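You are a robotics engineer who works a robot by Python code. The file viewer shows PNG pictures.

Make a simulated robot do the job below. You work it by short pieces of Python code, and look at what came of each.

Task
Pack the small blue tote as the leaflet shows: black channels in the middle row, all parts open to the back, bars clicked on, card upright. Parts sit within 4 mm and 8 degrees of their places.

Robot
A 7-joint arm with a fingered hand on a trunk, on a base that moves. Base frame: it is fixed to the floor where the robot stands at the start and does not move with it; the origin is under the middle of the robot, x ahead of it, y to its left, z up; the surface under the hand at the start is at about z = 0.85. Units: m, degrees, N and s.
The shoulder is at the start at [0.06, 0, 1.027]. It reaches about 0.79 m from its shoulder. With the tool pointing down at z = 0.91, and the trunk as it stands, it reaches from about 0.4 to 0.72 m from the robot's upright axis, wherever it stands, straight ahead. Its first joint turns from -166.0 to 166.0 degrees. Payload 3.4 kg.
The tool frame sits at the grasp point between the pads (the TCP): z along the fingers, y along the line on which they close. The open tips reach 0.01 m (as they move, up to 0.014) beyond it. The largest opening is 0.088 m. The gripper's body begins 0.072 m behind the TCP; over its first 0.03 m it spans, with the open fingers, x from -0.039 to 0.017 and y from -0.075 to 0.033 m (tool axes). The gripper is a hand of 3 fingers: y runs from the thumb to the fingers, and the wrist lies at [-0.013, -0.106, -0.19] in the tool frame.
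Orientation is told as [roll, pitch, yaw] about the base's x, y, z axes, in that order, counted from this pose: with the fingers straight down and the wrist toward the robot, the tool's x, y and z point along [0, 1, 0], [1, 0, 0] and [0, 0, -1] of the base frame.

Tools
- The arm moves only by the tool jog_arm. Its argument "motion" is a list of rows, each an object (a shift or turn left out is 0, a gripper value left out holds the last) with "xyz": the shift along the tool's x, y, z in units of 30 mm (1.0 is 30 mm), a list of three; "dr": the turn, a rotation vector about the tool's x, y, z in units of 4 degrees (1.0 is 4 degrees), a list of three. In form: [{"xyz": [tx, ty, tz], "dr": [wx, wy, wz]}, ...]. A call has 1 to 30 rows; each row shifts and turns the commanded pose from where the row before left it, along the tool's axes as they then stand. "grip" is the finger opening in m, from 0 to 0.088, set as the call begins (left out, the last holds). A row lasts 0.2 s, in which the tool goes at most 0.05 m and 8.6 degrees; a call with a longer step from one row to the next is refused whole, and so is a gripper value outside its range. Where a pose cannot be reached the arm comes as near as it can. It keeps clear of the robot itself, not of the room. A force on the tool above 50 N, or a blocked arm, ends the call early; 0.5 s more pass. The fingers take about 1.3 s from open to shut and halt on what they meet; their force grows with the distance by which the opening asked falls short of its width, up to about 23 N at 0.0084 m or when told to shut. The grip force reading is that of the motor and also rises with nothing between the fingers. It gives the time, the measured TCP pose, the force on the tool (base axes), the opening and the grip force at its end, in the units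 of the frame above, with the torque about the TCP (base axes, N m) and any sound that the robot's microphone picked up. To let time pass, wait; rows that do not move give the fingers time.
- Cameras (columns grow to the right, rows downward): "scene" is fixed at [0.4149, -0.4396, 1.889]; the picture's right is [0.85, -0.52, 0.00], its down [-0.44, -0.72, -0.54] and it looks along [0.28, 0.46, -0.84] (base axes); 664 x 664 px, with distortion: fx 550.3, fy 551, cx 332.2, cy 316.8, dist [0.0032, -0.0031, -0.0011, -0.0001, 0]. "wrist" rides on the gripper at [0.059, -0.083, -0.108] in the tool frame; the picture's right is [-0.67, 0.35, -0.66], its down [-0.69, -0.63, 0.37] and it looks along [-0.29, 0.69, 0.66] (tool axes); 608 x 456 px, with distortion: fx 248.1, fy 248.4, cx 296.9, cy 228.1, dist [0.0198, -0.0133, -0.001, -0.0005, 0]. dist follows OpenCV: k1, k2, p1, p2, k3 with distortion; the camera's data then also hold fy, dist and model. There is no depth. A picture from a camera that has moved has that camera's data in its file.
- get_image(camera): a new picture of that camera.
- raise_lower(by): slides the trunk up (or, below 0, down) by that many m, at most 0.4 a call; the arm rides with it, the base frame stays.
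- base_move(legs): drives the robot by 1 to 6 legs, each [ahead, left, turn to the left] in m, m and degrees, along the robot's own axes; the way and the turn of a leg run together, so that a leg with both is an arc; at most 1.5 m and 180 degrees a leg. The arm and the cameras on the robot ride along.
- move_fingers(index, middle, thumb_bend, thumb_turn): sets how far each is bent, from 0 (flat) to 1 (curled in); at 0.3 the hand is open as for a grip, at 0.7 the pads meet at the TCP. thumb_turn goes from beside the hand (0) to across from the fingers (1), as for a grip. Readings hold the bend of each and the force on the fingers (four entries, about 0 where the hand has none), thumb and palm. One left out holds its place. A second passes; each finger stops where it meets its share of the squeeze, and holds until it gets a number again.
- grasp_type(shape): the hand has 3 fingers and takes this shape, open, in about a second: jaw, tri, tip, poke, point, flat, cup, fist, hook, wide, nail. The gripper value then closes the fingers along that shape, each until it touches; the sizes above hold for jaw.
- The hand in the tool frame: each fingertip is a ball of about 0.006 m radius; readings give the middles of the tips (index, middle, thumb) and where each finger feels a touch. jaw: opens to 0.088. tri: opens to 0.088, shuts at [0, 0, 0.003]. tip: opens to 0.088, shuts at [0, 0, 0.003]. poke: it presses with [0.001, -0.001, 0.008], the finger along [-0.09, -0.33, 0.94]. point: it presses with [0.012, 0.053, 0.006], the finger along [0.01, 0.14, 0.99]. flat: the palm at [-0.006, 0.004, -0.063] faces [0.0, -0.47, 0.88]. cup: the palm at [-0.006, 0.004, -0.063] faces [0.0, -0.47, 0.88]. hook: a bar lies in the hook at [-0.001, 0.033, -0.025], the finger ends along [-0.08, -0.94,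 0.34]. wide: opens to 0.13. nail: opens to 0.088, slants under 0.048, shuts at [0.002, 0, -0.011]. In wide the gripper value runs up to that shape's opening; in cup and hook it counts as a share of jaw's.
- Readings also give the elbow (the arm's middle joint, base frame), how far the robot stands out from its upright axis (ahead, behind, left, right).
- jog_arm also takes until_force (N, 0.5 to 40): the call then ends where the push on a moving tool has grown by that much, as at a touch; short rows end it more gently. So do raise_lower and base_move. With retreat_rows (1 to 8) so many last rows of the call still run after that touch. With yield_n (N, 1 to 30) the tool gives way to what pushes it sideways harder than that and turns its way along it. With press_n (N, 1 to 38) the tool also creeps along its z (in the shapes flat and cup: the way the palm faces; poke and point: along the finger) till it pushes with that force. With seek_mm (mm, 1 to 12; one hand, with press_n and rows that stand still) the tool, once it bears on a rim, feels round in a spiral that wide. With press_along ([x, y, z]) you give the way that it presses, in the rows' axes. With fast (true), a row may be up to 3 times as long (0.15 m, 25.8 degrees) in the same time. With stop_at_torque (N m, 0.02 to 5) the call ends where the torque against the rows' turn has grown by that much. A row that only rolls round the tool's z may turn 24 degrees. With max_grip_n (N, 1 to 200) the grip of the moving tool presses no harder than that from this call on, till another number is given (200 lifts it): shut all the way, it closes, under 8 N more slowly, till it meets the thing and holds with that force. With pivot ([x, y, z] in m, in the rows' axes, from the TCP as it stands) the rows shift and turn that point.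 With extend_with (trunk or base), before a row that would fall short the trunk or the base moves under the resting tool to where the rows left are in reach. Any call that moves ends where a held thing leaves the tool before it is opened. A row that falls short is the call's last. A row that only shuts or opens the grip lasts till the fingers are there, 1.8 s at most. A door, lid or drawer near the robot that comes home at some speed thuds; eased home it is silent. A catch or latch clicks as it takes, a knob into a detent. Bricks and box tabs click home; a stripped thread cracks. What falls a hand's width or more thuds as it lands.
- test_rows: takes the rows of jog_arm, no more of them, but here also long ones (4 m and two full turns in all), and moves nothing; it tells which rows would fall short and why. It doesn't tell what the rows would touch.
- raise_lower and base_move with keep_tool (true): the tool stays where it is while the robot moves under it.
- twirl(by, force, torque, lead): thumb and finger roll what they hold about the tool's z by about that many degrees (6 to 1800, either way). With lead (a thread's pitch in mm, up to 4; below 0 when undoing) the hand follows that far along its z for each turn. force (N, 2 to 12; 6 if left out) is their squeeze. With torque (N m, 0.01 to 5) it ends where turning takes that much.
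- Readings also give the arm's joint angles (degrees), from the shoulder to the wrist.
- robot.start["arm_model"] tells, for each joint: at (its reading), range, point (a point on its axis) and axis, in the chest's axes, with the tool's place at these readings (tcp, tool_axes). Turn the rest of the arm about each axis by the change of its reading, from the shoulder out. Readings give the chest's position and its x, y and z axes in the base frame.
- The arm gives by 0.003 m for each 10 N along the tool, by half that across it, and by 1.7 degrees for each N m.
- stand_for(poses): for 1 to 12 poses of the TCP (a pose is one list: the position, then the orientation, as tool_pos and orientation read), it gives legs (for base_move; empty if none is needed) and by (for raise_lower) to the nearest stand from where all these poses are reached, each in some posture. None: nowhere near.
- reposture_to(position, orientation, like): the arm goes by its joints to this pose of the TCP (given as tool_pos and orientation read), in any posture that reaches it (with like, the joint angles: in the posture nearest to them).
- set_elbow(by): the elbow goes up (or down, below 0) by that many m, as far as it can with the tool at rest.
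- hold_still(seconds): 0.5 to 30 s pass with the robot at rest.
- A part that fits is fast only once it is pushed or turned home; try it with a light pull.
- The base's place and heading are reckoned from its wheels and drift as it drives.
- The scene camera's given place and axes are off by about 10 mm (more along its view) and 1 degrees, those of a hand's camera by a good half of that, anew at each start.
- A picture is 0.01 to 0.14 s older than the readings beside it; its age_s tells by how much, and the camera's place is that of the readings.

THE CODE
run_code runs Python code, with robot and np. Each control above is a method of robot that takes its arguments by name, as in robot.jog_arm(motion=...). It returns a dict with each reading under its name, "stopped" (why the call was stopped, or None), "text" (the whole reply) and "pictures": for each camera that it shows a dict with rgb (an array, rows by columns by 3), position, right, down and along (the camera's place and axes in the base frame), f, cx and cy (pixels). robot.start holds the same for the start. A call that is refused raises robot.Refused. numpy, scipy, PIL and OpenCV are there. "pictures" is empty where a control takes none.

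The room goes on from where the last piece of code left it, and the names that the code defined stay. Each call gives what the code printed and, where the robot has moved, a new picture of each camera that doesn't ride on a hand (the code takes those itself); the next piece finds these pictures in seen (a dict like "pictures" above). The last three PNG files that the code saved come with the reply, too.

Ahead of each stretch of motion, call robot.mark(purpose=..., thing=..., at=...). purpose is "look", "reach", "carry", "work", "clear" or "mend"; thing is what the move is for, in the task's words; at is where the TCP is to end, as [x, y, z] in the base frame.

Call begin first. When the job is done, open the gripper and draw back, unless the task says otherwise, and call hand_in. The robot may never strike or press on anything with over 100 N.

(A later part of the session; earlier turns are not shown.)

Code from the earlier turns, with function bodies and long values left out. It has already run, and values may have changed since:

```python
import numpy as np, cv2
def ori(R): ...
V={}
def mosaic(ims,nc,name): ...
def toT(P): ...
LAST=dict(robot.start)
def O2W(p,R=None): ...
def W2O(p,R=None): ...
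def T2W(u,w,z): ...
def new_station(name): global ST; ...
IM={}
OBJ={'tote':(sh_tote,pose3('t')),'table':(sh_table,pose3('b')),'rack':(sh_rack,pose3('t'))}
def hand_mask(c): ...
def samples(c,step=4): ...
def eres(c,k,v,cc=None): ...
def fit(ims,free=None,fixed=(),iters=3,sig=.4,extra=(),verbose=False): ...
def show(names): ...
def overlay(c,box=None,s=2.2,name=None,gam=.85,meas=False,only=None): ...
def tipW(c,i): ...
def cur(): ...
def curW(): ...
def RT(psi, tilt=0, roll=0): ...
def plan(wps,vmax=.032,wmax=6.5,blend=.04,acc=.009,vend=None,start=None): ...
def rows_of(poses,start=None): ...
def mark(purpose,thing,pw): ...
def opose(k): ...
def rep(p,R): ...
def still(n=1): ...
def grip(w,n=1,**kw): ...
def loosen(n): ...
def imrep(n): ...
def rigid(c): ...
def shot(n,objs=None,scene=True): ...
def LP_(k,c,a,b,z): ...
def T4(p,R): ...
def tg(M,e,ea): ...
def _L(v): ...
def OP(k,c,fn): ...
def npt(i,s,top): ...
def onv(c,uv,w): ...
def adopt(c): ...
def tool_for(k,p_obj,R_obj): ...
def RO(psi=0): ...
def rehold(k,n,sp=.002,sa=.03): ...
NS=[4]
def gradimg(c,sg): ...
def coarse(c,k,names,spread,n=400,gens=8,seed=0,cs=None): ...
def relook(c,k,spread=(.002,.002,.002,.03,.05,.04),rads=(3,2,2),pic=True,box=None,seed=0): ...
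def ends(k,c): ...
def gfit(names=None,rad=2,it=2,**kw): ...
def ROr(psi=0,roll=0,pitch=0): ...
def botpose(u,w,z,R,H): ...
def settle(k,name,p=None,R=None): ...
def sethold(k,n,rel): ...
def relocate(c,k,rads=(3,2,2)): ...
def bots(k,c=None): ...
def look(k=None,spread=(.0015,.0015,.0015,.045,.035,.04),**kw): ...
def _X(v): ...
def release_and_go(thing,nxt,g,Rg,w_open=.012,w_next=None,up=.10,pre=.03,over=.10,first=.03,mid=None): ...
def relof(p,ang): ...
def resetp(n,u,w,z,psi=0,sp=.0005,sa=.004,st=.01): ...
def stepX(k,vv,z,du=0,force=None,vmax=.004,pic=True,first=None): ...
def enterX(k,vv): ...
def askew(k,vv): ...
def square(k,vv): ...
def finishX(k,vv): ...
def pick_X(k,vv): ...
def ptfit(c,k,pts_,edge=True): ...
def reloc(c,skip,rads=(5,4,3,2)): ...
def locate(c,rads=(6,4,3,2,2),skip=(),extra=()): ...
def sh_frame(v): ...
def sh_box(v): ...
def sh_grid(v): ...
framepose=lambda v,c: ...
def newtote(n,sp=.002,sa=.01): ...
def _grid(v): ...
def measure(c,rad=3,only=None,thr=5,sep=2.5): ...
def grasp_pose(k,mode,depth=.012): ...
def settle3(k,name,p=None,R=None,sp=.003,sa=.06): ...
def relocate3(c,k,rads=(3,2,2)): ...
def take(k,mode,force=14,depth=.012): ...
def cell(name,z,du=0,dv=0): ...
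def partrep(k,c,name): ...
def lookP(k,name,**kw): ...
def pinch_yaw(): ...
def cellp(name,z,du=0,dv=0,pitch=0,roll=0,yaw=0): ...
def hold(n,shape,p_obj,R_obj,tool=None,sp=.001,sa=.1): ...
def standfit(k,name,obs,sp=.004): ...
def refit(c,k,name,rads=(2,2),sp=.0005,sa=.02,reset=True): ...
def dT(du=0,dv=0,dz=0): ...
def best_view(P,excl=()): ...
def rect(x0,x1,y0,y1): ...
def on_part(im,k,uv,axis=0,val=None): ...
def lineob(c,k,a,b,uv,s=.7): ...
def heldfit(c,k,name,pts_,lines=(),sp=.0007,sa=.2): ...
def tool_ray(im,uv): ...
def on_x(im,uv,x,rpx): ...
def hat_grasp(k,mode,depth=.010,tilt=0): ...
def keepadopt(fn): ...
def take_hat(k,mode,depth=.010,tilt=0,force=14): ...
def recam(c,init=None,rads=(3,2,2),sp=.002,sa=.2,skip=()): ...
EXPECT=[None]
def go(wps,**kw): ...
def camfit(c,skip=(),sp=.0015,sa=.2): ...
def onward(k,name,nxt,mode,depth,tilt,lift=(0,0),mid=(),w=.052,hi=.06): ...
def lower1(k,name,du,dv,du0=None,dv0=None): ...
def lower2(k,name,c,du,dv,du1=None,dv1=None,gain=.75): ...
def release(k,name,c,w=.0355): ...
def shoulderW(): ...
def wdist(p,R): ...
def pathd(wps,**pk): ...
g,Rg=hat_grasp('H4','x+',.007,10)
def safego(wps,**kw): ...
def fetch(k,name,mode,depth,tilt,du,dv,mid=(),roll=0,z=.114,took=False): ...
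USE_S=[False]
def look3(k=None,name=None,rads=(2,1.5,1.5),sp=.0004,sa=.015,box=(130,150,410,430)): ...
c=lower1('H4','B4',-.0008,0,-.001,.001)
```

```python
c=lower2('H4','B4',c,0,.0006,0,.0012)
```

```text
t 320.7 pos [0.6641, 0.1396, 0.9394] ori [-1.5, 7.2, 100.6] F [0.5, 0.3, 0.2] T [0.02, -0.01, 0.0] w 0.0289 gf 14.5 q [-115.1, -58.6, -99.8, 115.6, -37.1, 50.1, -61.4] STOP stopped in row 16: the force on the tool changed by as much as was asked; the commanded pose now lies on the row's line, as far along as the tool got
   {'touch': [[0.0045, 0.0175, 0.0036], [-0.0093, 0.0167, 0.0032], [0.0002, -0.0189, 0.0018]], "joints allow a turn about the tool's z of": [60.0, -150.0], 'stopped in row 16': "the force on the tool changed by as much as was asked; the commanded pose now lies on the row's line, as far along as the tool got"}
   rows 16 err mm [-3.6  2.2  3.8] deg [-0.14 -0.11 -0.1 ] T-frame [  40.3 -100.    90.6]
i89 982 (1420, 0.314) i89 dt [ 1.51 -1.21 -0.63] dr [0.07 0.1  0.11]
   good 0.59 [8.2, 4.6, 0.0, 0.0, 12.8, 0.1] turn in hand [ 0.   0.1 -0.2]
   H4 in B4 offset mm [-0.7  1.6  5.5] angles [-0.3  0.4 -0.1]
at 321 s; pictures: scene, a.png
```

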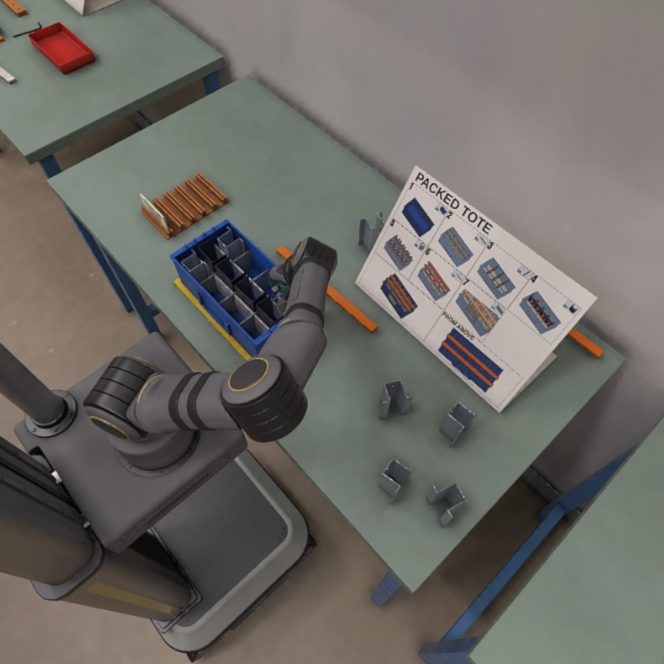

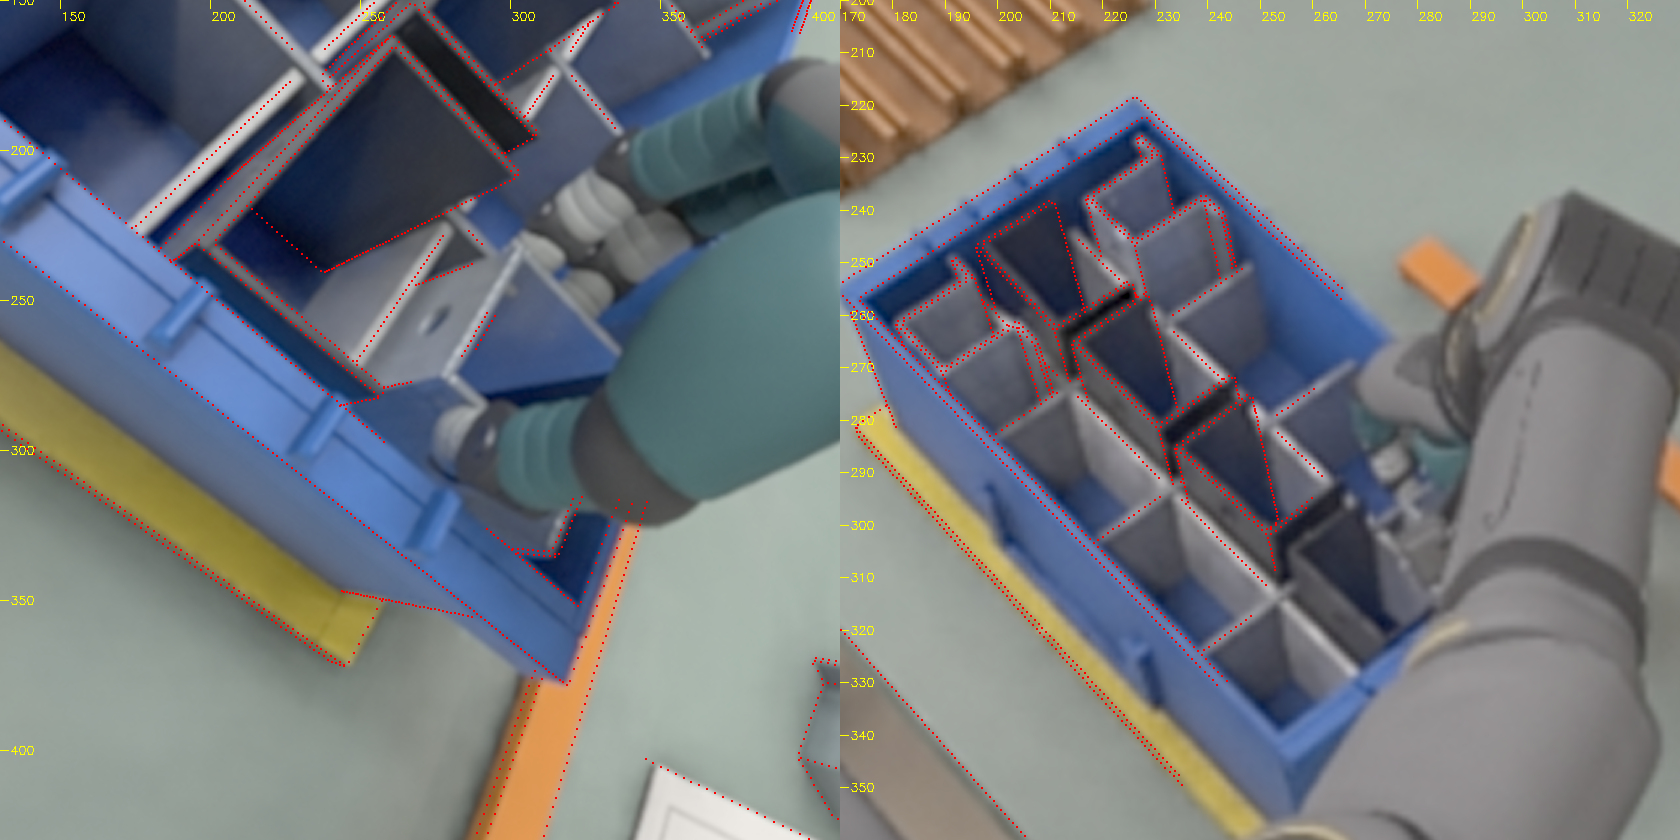

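```python
def onward(k,name,nxt,mode,depth,tilt,lift=(0,0),mid=(),w=.052,hi=.06):
    p,R=curW()
    go([(p+dT(lift[0],lift[1],.012),R),(p+dT(lift[0],lift[1],.03),R)],vmax=.012,acc=.005,vend=.012,blend=.004,show=False)
    cr=shot('r_'+k); camfit(cr,skip=(k,)); adopt(cr)
    for rad in (3,2,2): measure(cr,rad); fit([cr],free=lambda m:m.startswith((k+'f',cr['nm']+'.')))
    partrep(k,cr,name)
    g,Rg=hat_grasp(nxt,mode,depth,tilt)
    mark('reach','grey bracket',g)
    safego([(p+[0,0,hi],R)]+list(mid)+[(g+[0,0,hi+.005],Rg),(g+[0,0,.03],Rg)],blend=.03,grip=w,wmax=7)
    print('   elbow',(toT(O2W(np.array(LAST['elbow'])))[0]*1000).round(0))
    c=look3(); relocate4(c,nxt)
    mosaic([overlay(c,(130,150,410,430),3,gam=.6),overlay(cr,(130,150,410,430),3,gam=.6)],2,'a.png'); return c,cr
def relocate4(c,k,rads=(4,3,2,2)):
    nm=k+'_'+c['nm']; settle3(k,nm); c['objs'][k]=OBJ[k]
    for rad in rads:
        measure(c,rad); o=fit([c],free=lambda m:m.startswith(nm) or m.startswith(c['nm']+'.'))
    adopt(c); print(o,k,*rep(*opose(k)),'tool',*rep(*curW()))
release('H4','B4',c,.037)
c,cr=onward('H4','B4','H5','x+',.007,10,lift=(0,0))
```

```text
t 321.9 pos [0.664, 0.1396, 0.9396] ori [-1.5, 7.2, 100.6] F [-0.3, -0.4, -0.4] T [0.01, -0.01, 0.01] w 0.0357 gf 0.1 q [-115.1, -58.6, -99.8, 115.6, -37.1, 50.1, -61.4]  
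   {'mean force': [0.14, 0.31, -0.2], "joints allow a turn about the tool's z of": [60.0, -150.0]}
   tips [[0.0045, 0.0247, 0.0028], [-0.0095, 0.0238, 0.0027], [-0.0016, -0.0251, 0.0026]] [0.0, 0.1, 0.0, 0.0, 0.0, 0.0]
None
   H4 in B4 offset mm [-0.9  0.9  4.9] angles [-0.  -0.  -0.3]
   wrist distance 0.343..0.412
t 327.7 pos [0.6498, -0.2642, 0.9619] ori [-0.1, 9.7, 23.1] F [-0.2, -0.2, 0.0] T [0.05, -0.05, -0.01] w 0.0504 gf 0.0 q [-63.8, -53.0, -104.7, 104.3, -34.8, 49.0, -46.6]  
   {"joints allow a turn about the tool's z of": [200.0, -130.0]}
   rows 19 err mm [-2.2  1.  -0.8] deg [ 0.03 -0.31 -0.14] T-frame [ -52.4 -493.2  113.1]
   elbow [-383. -374.  409.]
i90 323 (477, 0.314) i90 dt [ 2.27 -0.42  0.86] dr [-0.15 -0.02  0.07]
(472, 0.259) H5 [ -50.  -499.3   -0. ] [  0.05  -0.02 -80.02] tool [ -50.5 -494.7  114.1] [-170.19    0.26  101.93]
at 328 s; pictures: scene, a.png
```

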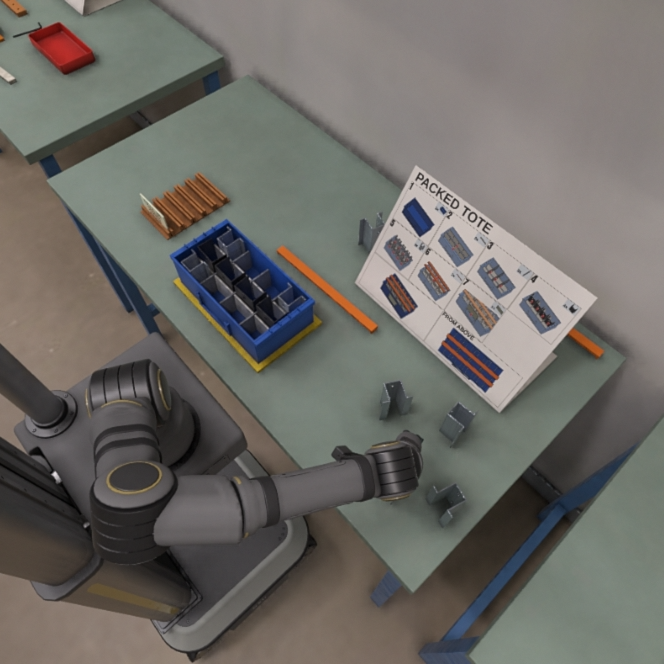

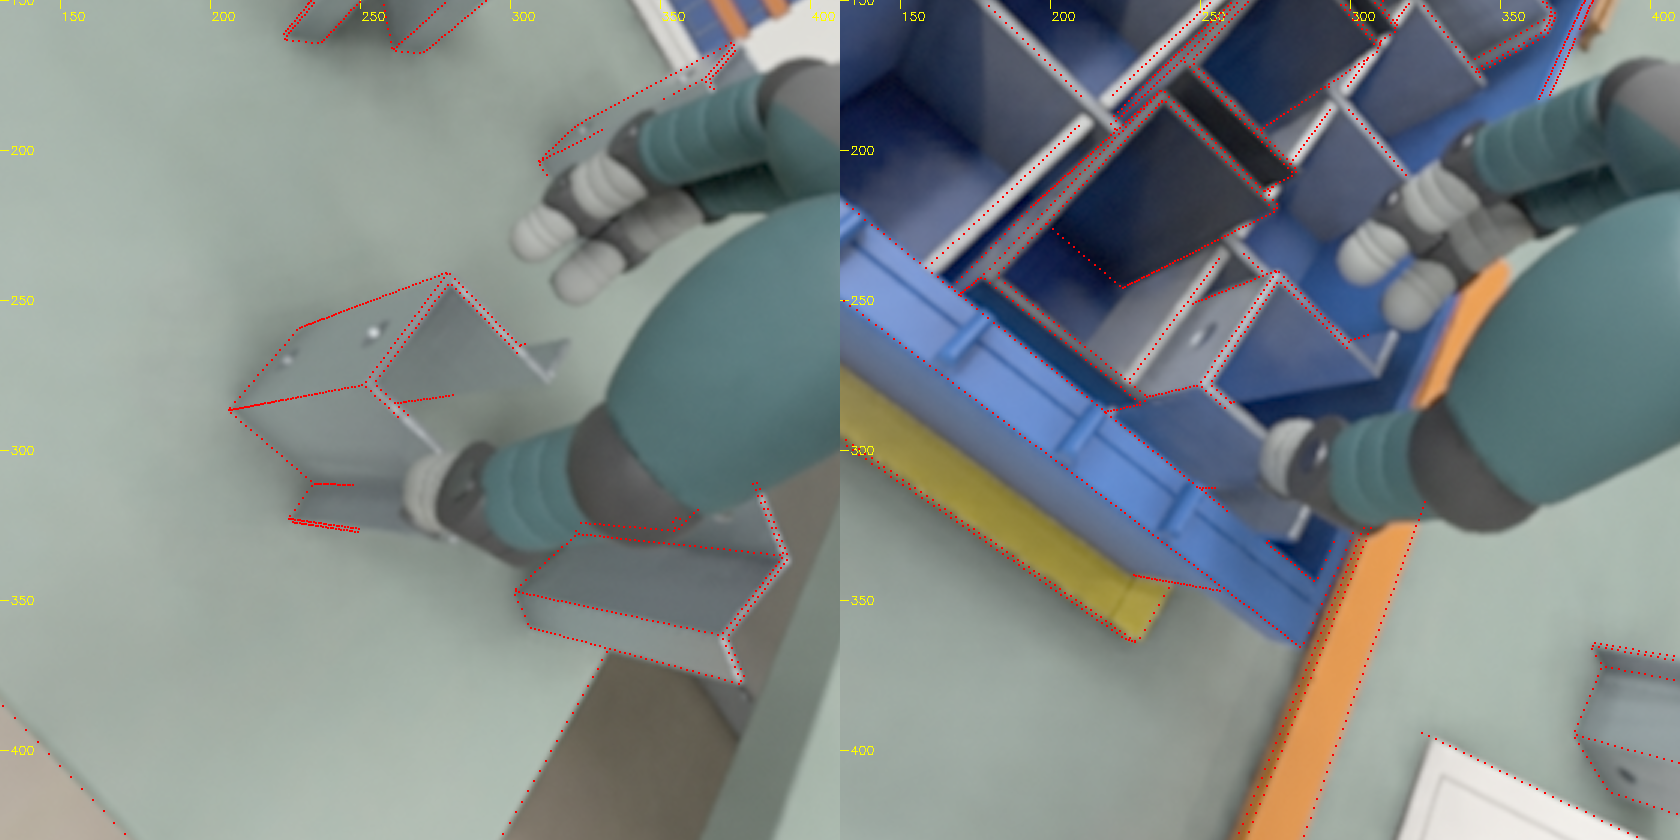

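```python
c=fetch('H5','F4','x+',.007,10,.003,.004,roll=2.5)
```

```text
t 329.2 pos [0.6504, -0.2639, 0.9322] ori [0.3, 9.9, 21.5] F [-0.1, 0.2, 0.1] T [-0.01, 0.0, 0.0] w 0.0504 gf 0.0 q [-66.2, -54.9, -109.2, 105.1, -37.1, 44.7, -44.8]  
   {"joints allow a turn about the tool's z of": [50.0, -140.0]}
   rows 5 err mm [-1.9  1.9 -0.5] deg [0.31 0.06 0.24] T-frame [ -51.7 -493.1   83.4]
t 331.0 pos [0.6504, -0.2639, 0.9324] ori [0.3, 9.9, 21.5] F [-0.9, 0.2, 0.0] T [0.03, -0.05, -0.02] w 0.0294 gf 14.0 q [-66.1, -54.9, -109.1, 105.1, -37.1, 44.7, -44.8]  
   {'mean force': [-0.05, -0.05, 0.11], 'touch': [[0.0053, 0.0152, 0.0043], [-0.0097, 0.0164, 0.0039], [-0.0007, -0.0187, 0.0022]], "joints allow a turn about the tool's z of": [50.0, -140.0]}
   tips [[0.0054, 0.0194, 0.0027], [-0.0092, 0.0199, 0.0027], [0.0006, -0.0228, 0.0018]] [8.0, 4.6, 0.0, 0.1, 12.7, 0.0]
   grip point in hand [-6.5  1.   2.5] tips mid y -1.6
   wrist distance 0.312..0.426
t 335.6 pos [0.5739, 0.118, 1.0452] ori [0.3, 7.6, 101.0] F [0.7, 0.4, -1.3] T [0.01, 0.04, 0.03] w 0.0276 gf 13.9 q [-85.5, -45.8, -68.9, 129.1, -16.6, 60.5, -63.2]  
   {'touch': [[0.0058, 0.0166, 0.0034], [-0.0089, 0.0165, 0.0045], [0.0016, -0.0177, 0.002]], "joints allow a turn about the tool's z of": [50.0, -150.0]}
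   rows 20 err mm [-0.4  0.2 -1.1] deg [-0.15 -0.04 -0.52] T-frame [ -52.4 -103.6  196.4]
   elbow [-298. -348.  449.]
i91 647 (1040, 0.257) i91 dt [ 2.2  -0.7   0.25] dr [0.15 0.01 0.13]
   good 0.63 [8.7, 3.9, 0.1, 0.0, 12.7, 0.0] turn in hand [2.4 2.  1.9]
   H5 in F4 offset mm [  1.1  -0.8 111.1] angles [ 0.   1.6 -2.6]
at 336 s; pictures: scene, a.png
```

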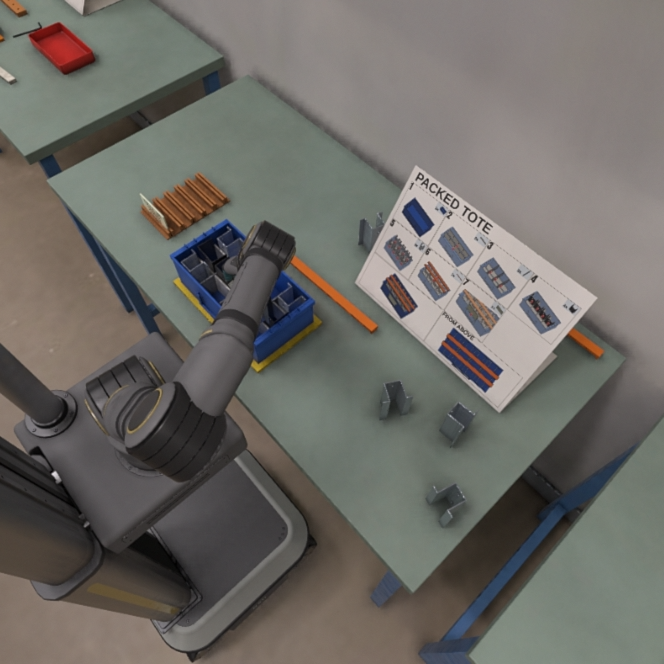

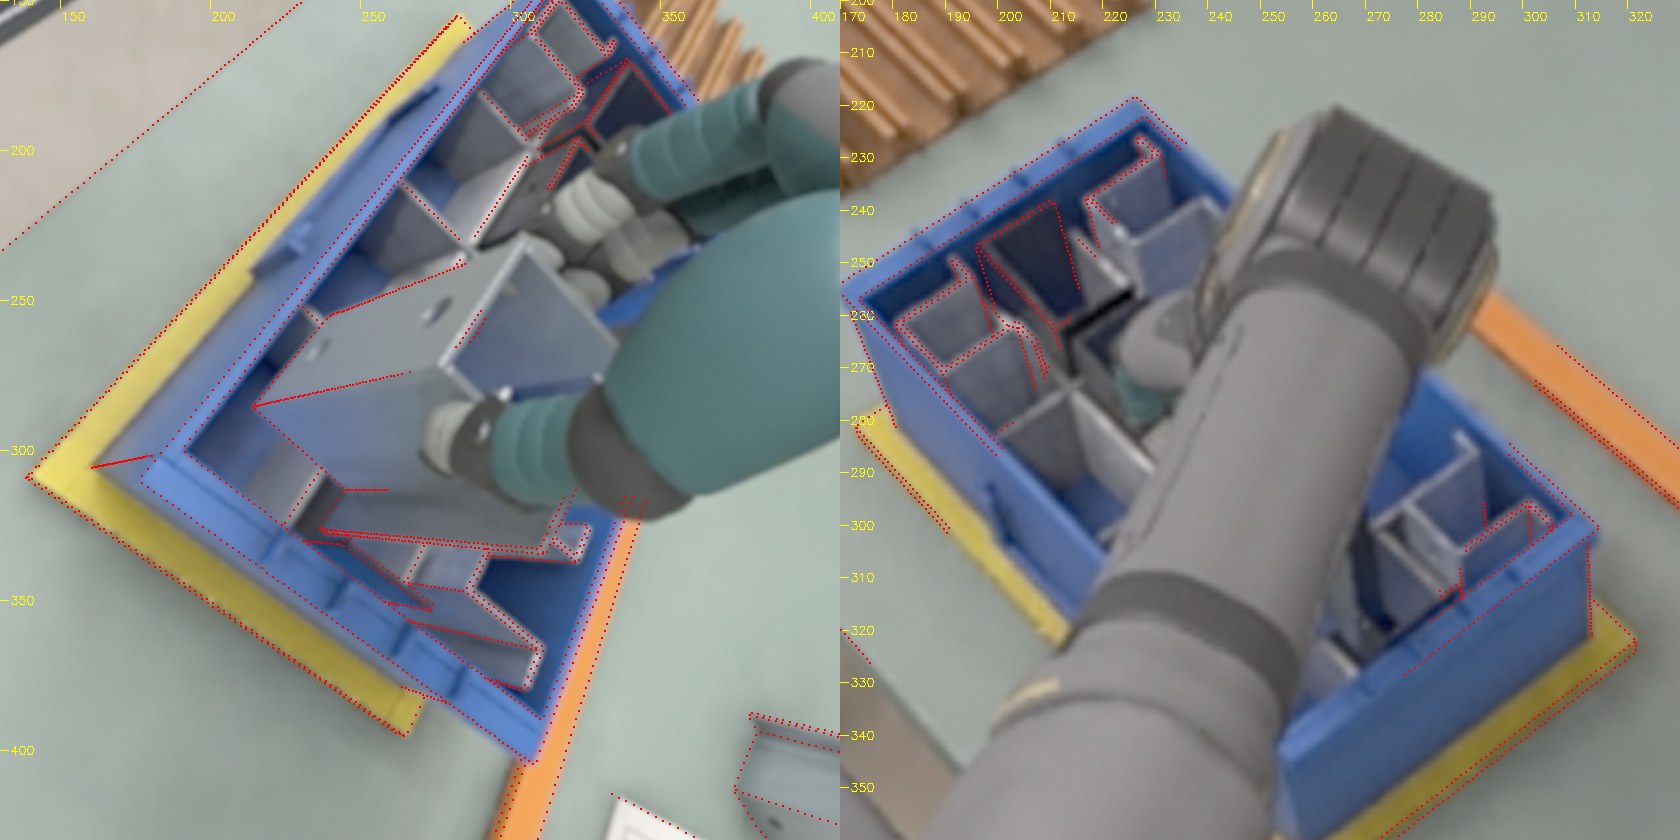

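```python
_hm0=hand_mask; TIGHT=[False]
_thumb=np.zeros((456,608),np.uint8); cv2.fillPoly(_thumb,[np.array([(267,292),(275,281),(291,279),(319,277),(327,264),(343,240),(380,215),(608,150),(608,456),(520,400),(430,295),(362,318),(346,328),(328,322),(303,325),(287,315),(270,307)],np.int32)],1)
def hand_mask(c):
    return _thumb if TIGHT[0] and c['f']<400 else _hm0(c)
def measure_held(c,k,rad):
    TIGHT[0]=True
    try: measure(c,rad,only=[k])
    finally: TIGHT[0]=False
def look3(k=None,name=None,rads=(2,1.5,1.5),sp=.0004,sa=.015,box=(130,150,410,430),c=None):
    if c is None:
        n='i%d'%NS[0]; NS[0]+=1
        while n in IM: n='i%d'%NS[0]; NS[0]+=1
        if k: rehold(k,'h'+n+'_',sp,sa)
        c=shot(n); camfit(c,skip=(k,))
    n=c['nm']; s=IM[n+'_s']; s['M']={}
    if k:
        for rad in rads:
            measure_held(c,k,rad); fit([c],free=lambda m:m.startswith('h'+n+'_'))
    measure(c,1.5)
    if k: measure_held(c,k,1.5)
    o=fit([c],free=lambda m:m.startswith(n+'.') or m.startswith('h'+n+'_'))
    adopt(c); EXPECT[0]=None; print(n,o,end=' '); imrep(n)
    if k:
        TIGHT[0]=True
        nres=len(c['M'].get(k,[[]])[0]); c['good']=np.mean(np.abs(eres(c,k,V))<.6)*nres/max(len(samples(c).get(k,[[]])[0]),1) if nres else 0
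        print('   good %.2f'%c['good'],LAST['finger forces'],'turn in hand',np.degrees([V['h'+n+'_'+a] for a in 'pqa']).round(1))
        if name: c['d'],c['e']=partrep(k,c,name)
        o1=overlay(c,(200,190,360,350),5.25,gam=.6,only=[k]); TIGHT[0]=False
        mosaic([overlay(c,box,3,gam=.6),o1],2,'a.png')
    return c
c=look3('H5','F4',rads=(3,2,1.5,1.5),c=c)
```

```text
i91 (1091, 0.274) i91 dt [ 2.2  -0.71  0.24] dr [0.15 0.01 0.13]
   good 0.61 [8.7, 3.9, 0.1, 0.0, 12.7, 0.0] turn in hand [1.8 1.9 1.9]
   H5 in F4 offset mm [  1.   -0.8 111.5] angles [ 0.6  1.5 -2.5]
at 336 s; pictures: a.png
```

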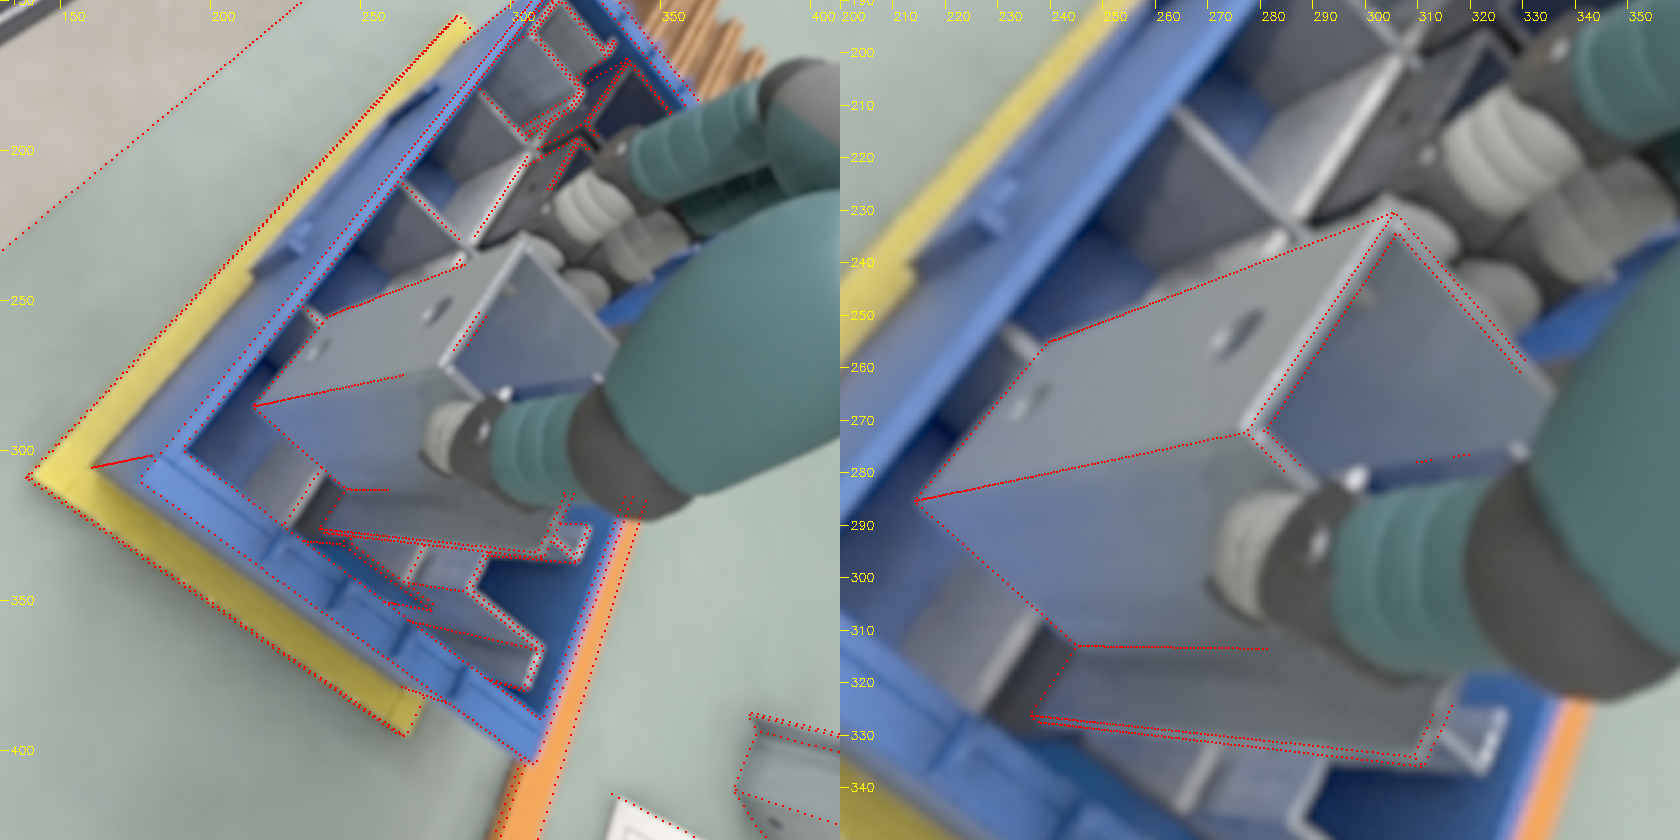

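```python
c=lower1('H5','F4',-.0005,.0007,.001,.0012)
```

```text
t 337.4 pos [0.5704, 0.1197, 1.0041] ori [-1.2, 8.2, 103.5] F [-0.1, -0.2, -1.9] T [0.0, 0.02, -0.04] w 0.0278 gf 14.0 q [-88.5, -46.5, -75.1, 133.9, -20.9, 53.8, -65.8]  
   {'touch': [[0.0056, 0.0169, 0.0039], [-0.0091, 0.0164, 0.0037], [0.0003, -0.0176, 0.0015]], "joints allow a turn about the tool's z of": [30.0, -160.0]}
   rows 7 err mm [-2.3  1.1 -0.2] deg [-0.08  0.04  0.07] T-frame [ -55.5 -101.2  155.3]
i92 (1082, 0.298) i92 dt [ 1.94 -0.18 -0.08] dr [ 0.07 -0.01  0.09]
   good 0.57 [8.1, 4.6, 0.0, 0.0, 12.6, 0.1] turn in hand [ 0.4 -0.3 -0.9]
   H5 in F4 offset mm [-0.1  0.1 71.2] angles [-0.3 -0.2  1. ]
at 337 s; pictures: scene, a.png
```

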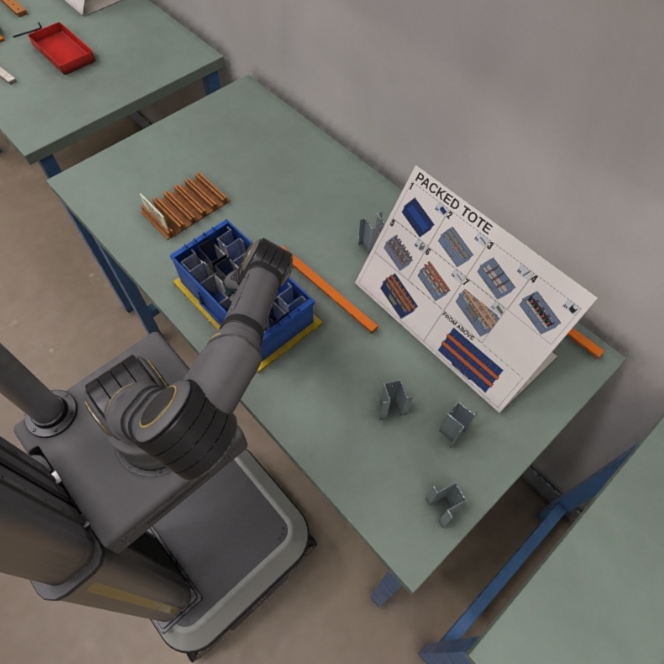

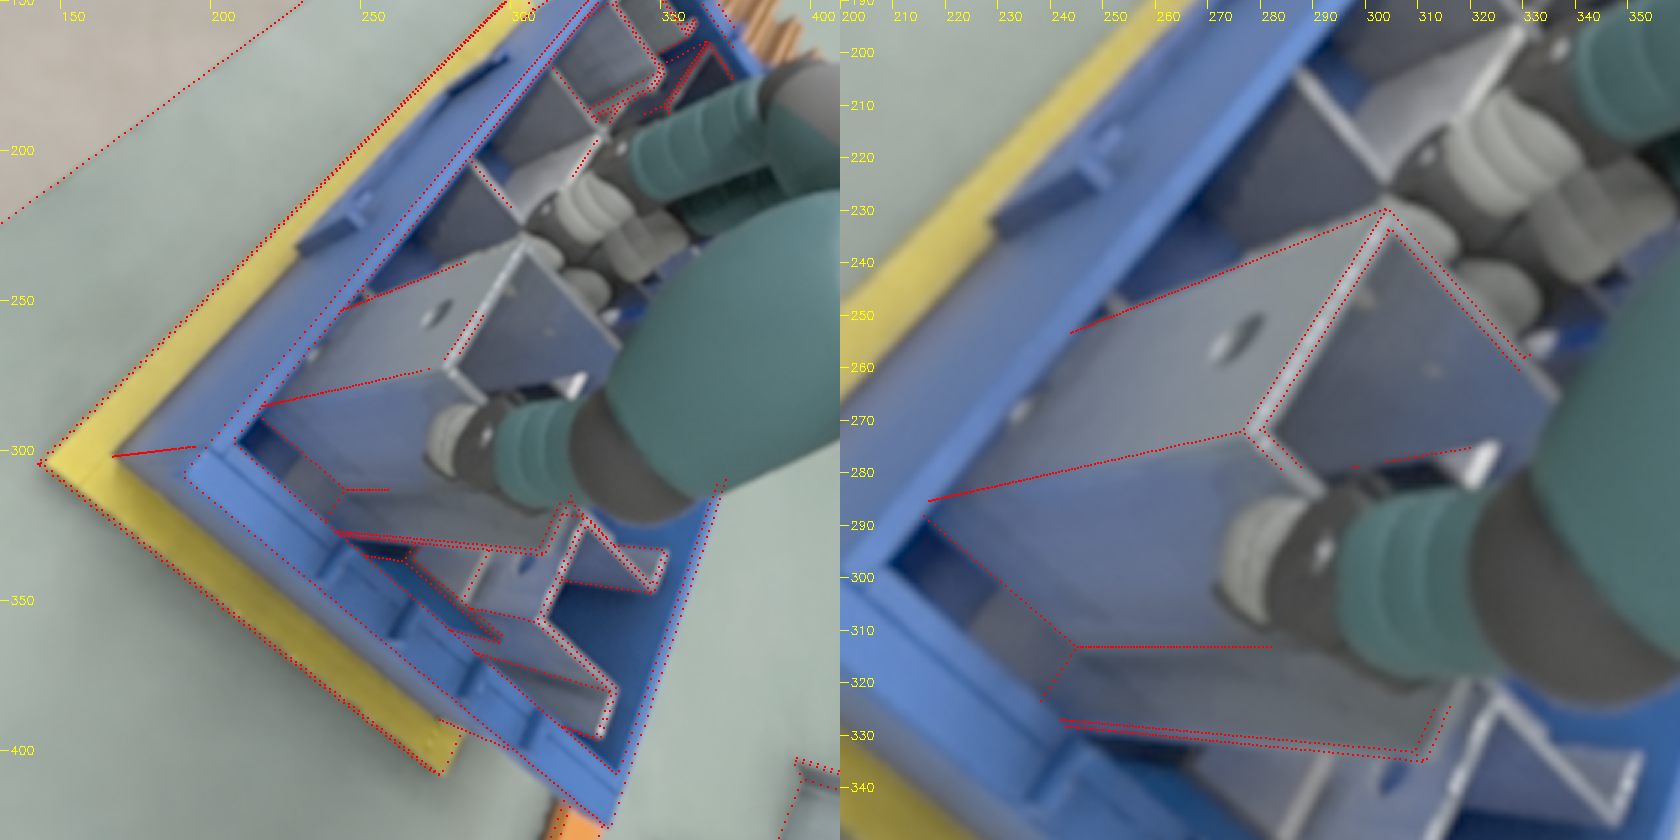

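```python
c=lower2('H5','F4',c,-.001,.0011,0,.001)
```

```text
t 341.4 pos [0.5697, 0.1204, 0.9377] ori [-1.2, 8.2, 103.5] F [-0.2, 0.0, -0.9] T [0.0, 0.0, -0.03] w 0.028 gf 14.2 q [-97.4, -45.9, -91.2, 137.8, -26.3, 41.6, -68.5] STOP stopped in row 16: the force on the tool changed by as much as was asked; the commanded pose now lies on the row's line, as far along as the tool got
   {'touch': [[0.006, 0.0159, 0.0033], [-0.0092, 0.0155, 0.0045], [-0.0003, -0.0172, 0.0016]], "joints allow a turn about the tool's z of": [20.0, -170.0], 'stopped in row 16': "the force on the tool changed by as much as was asked; the commanded pose now lies on the row's line, as far along as the tool got"}
   rows 16 err mm [-3.7  1.2  2.2] deg [-0.11 -0.01  0.02] T-frame [ -56.  -100.4   88.9]
i93 (1059, 0.276) i93 dt [ 1.6  -1.    0.08] dr [0.05 0.13 0.  ]
   good 0.68 [8.1, 4.3, 0.0, 0.0, 12.6, 0.0] turn in hand [-0.3  0.2 -0.2]
   H5 in F4 offset mm [-1.6  1.3  3.7] angles [-0.   0.2  1.1]
at 341 s; pictures: scene, a.png
```

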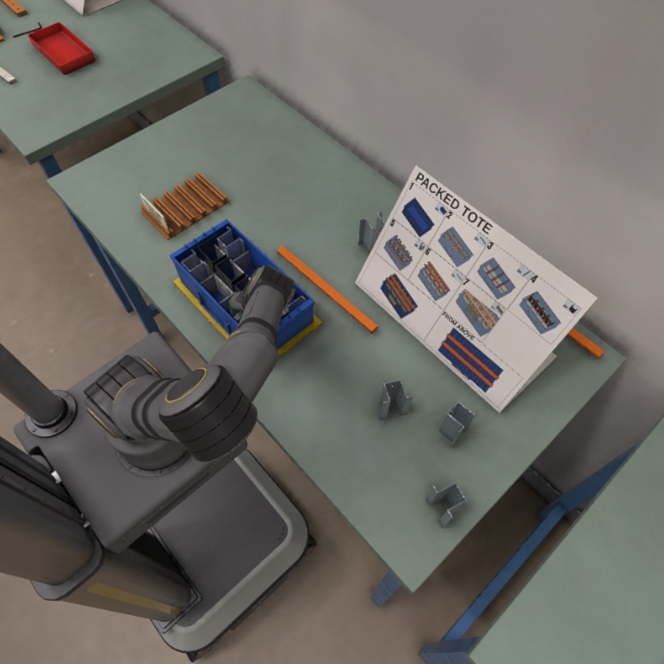

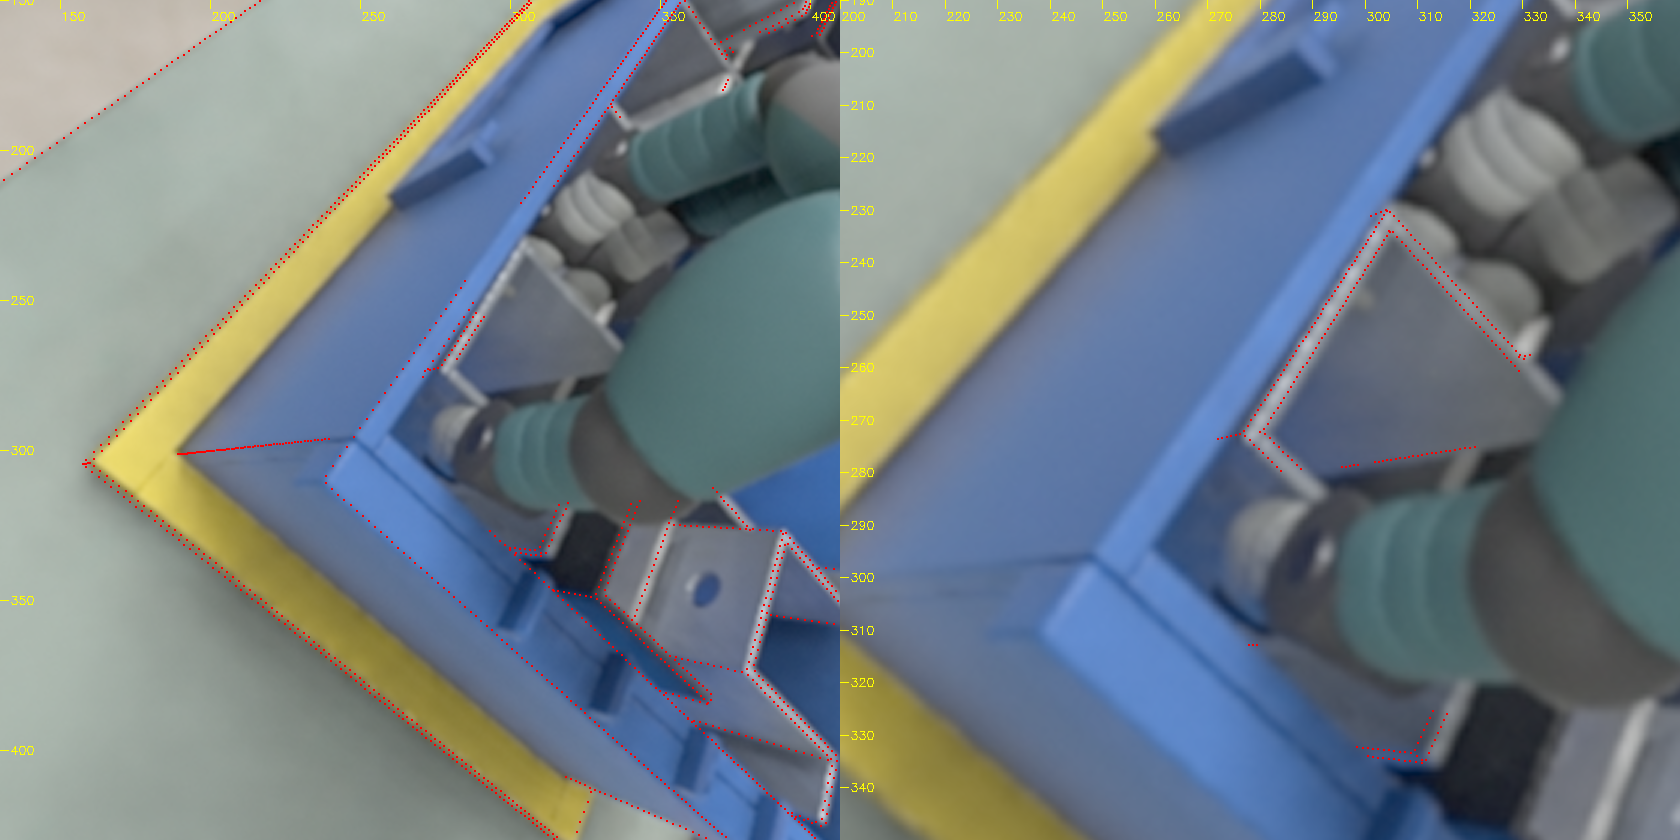

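```python
release('H5','F4',c,.037)
c,cr=onward('H5','F4','H7','x+',.009,0,lift=(0,0))
```

```text
t 342.4 pos [0.57, 0.1202, 0.9375] ori [-1.2, 8.2, 103.5] F [0.3, 0.5, -1.5] T [0.02, 0.01, 0.02] w 0.0352 gf 0.1 q [-97.5, -45.9, -91.3, 137.7, -26.3, 41.6, -68.6]  
   {'mean force': [0.08, 0.21, -0.01], 'touch': [None, None, [0.0004, -0.0355, -0.0071]], "joints allow a turn about the tool's z of": [20.0, -170.0]}
   tips [[0.0055, 0.0244, 0.0038], [-0.0087, 0.0253, 0.003], [-0.0001, -0.0265, 0.003]] [0.1, 0.1, 0.0, 0.0, 0.3, 0.0]
[None, None, [0.0004, -0.0355, -0.0071]]
   H5 in F4 offset mm [-0.9  0.8  5. ] angles [-0.  -0.  -0.5]
   wrist distance 0.279..0.335
t 348.7 pos [0.7371, -0.1376, 0.9616] ori [0.0, 0.2, -17.8] F [0.8, 0.7, 0.0] T [0.01, 0.02, 0.01] w 0.0531 gf 0.0 q [-113.6, -15.3, -143.7, 124.2, -41.8, 8.5, 34.0]  
   {"joints allow a turn about the tool's z of": [0.0, -190.0]}
   rows 23 err mm [-2.6  2.4  0.8] deg [0.06 0.19 0.14] T-frame [  57.9 -386.1  112.8]
   elbow [-256. -248.  504.]
i94 (281, 0.212) i94 dt [ 2.17 -1.62  0.06] dr [-0.06  0.15  0.03]
(285, 0.252) H7 [  57.5 -391.6    0. ] [   0.05    0.04 -120.03] tool [  58.9 -386.9  113. ] [-179.9     0.04   61.09]
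at 349 s; pictures: scene, a.png
```

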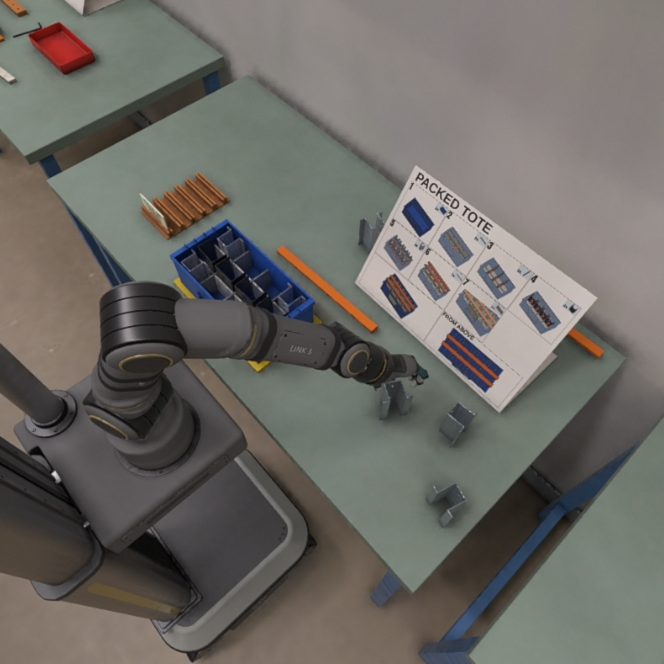

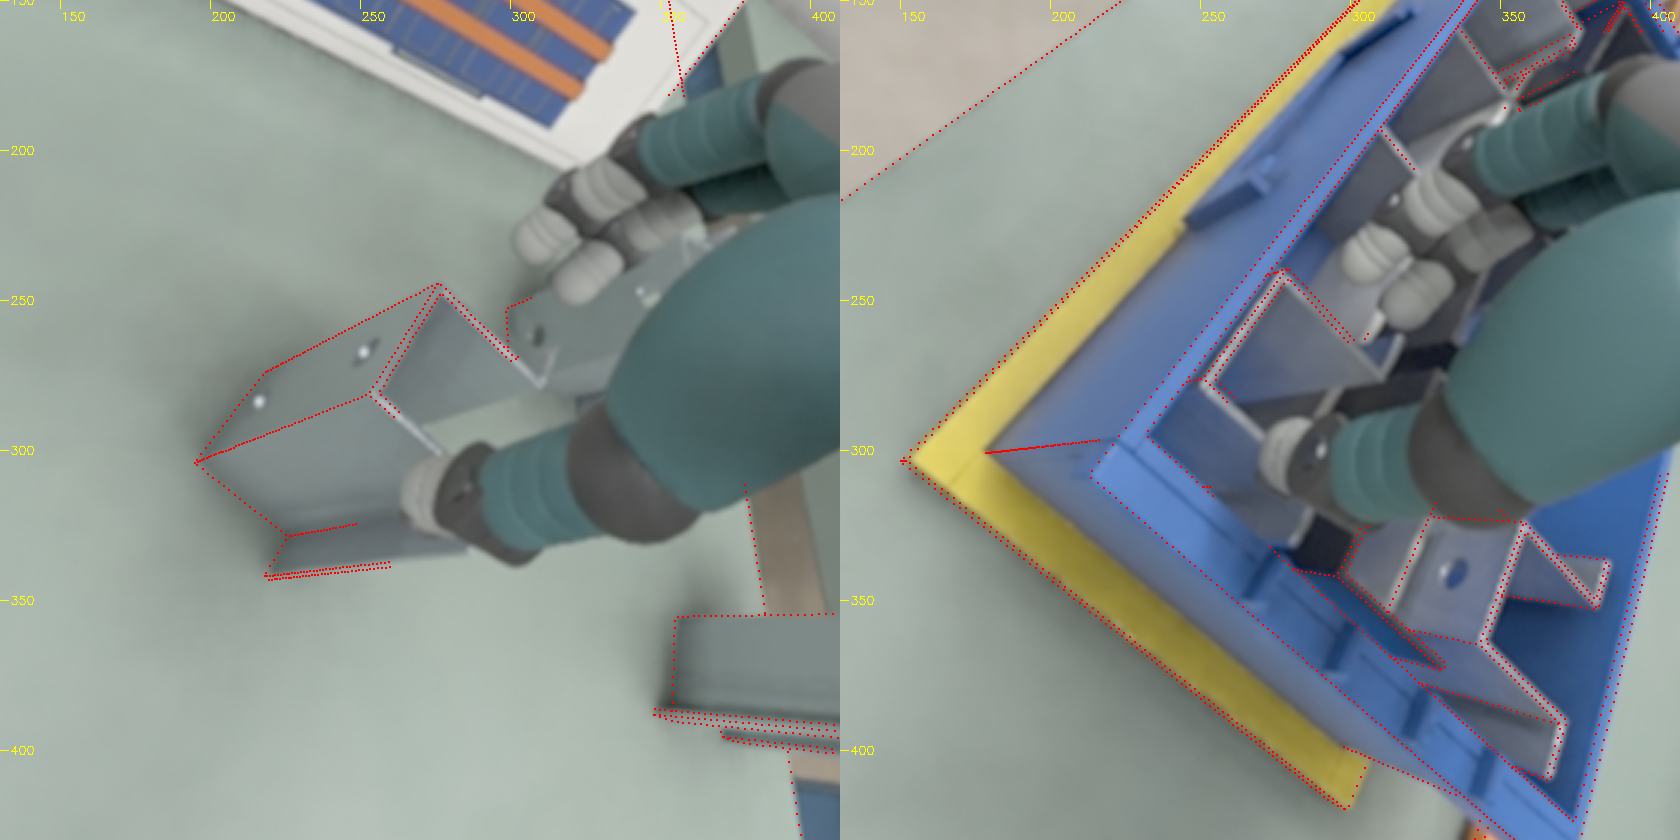

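```python
pw,Rw=curW(); new_station('Bb'); V['Bb_x']+=.0017; V['Bb_y']-=.0008
po,Ro=W2O(pw,Rw); LAST['tool_pos']=list(po); LAST['orientation']=list(ori(Ro)); print(rep(*curW()))
c=fetch('H7','B3','x+',.009,0,-.003,0)
```

```text
(array([  58.9, -386.9,  113. ]), array([-179.9 ,    0.04,   61.09]))
t 350.1 pos [0.738, -0.1383, 0.9311] ori [-0.1, -0.4, -18.8] F [0.0, -0.5, -0.1] T [-0.01, 0.0, -0.03] w 0.0531 gf 0.1 q [-117.7, -20.4, -147.8, 125.0, -90.9, 7.2, 82.5]  
   {"joints allow a turn about the tool's z of": [150.0, 0.0]}
   rows 5 err mm [0.8 0.3 0.3] deg [-0.24 -0.28 -0.  ] T-frame [  60.2 -388.    82.3]
t 351.9 pos [0.7382, -0.1385, 0.9312] ori [-0.1, -0.4, -18.8] F [0.6, -0.2, 0.0] T [0.01, -0.02, 0.0] w 0.0275 gf 13.8 q [-117.7, -20.5, -147.8, 125.0, -91.0, 7.2, 82.6]  
   {'mean force': [0.04, -0.01, 0.28], 'touch': [[0.0051, 0.0147, 0.0029], [-0.0103, 0.0154, 0.0037], [0.0002, -0.019, 0.0022]], "joints allow a turn about the tool's z of": [150.0, 0.0]}
   tips [[0.0053, 0.0179, 0.0029], [-0.009, 0.0198, 0.003], [0.0011, -0.0229, 0.0018]] [8.7, 4.8, 0.0, 0.0, 13.6, 0.0]
   grip point in hand [-4.4 -0.9  3.4] tips mid y -2.0
   wrist distance 0.326..0.392
t 357.5 pos [0.6547, 0.2045, 1.0446] ori [0.1, -0.3, 101.1] F [0.1, -0.6, -1.6] T [-0.02, 0.0, 0.0] w 0.0274 gf 13.8 q [-119.2, -62.4, -83.1, 108.2, -34.2, 61.1, -49.5]  
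   {'touch': [[0.0048, 0.0147, 0.003], [-0.01, 0.0147, 0.0026], [0.0, -0.0191, 0.0024]], "joints allow a turn about the tool's z of": [260.0, -100.0]}
   rows 26 err mm [ 4.6 -1.  -0.6] deg [-0.09  0.23 -0.13] T-frame [ 45.3 -35.6 195.8]
   elbow [-175. -357.  383.]
i95 (1581, 0.246) i95 dt [-0.03 -0.73 -0.2 ] dr [-0.07  0.19 -0.03]
   good 0.60 [8.8, 4.8, 0.1, 0.0, 13.5, 0.1] turn in hand [-0.2  1.8  0.3]
   H7 in B3 offset mm [ -2.7  -3.4 114. ] angles [ 0.   2.2 -0.5]
at 358 s; pictures: scene, a.png
```

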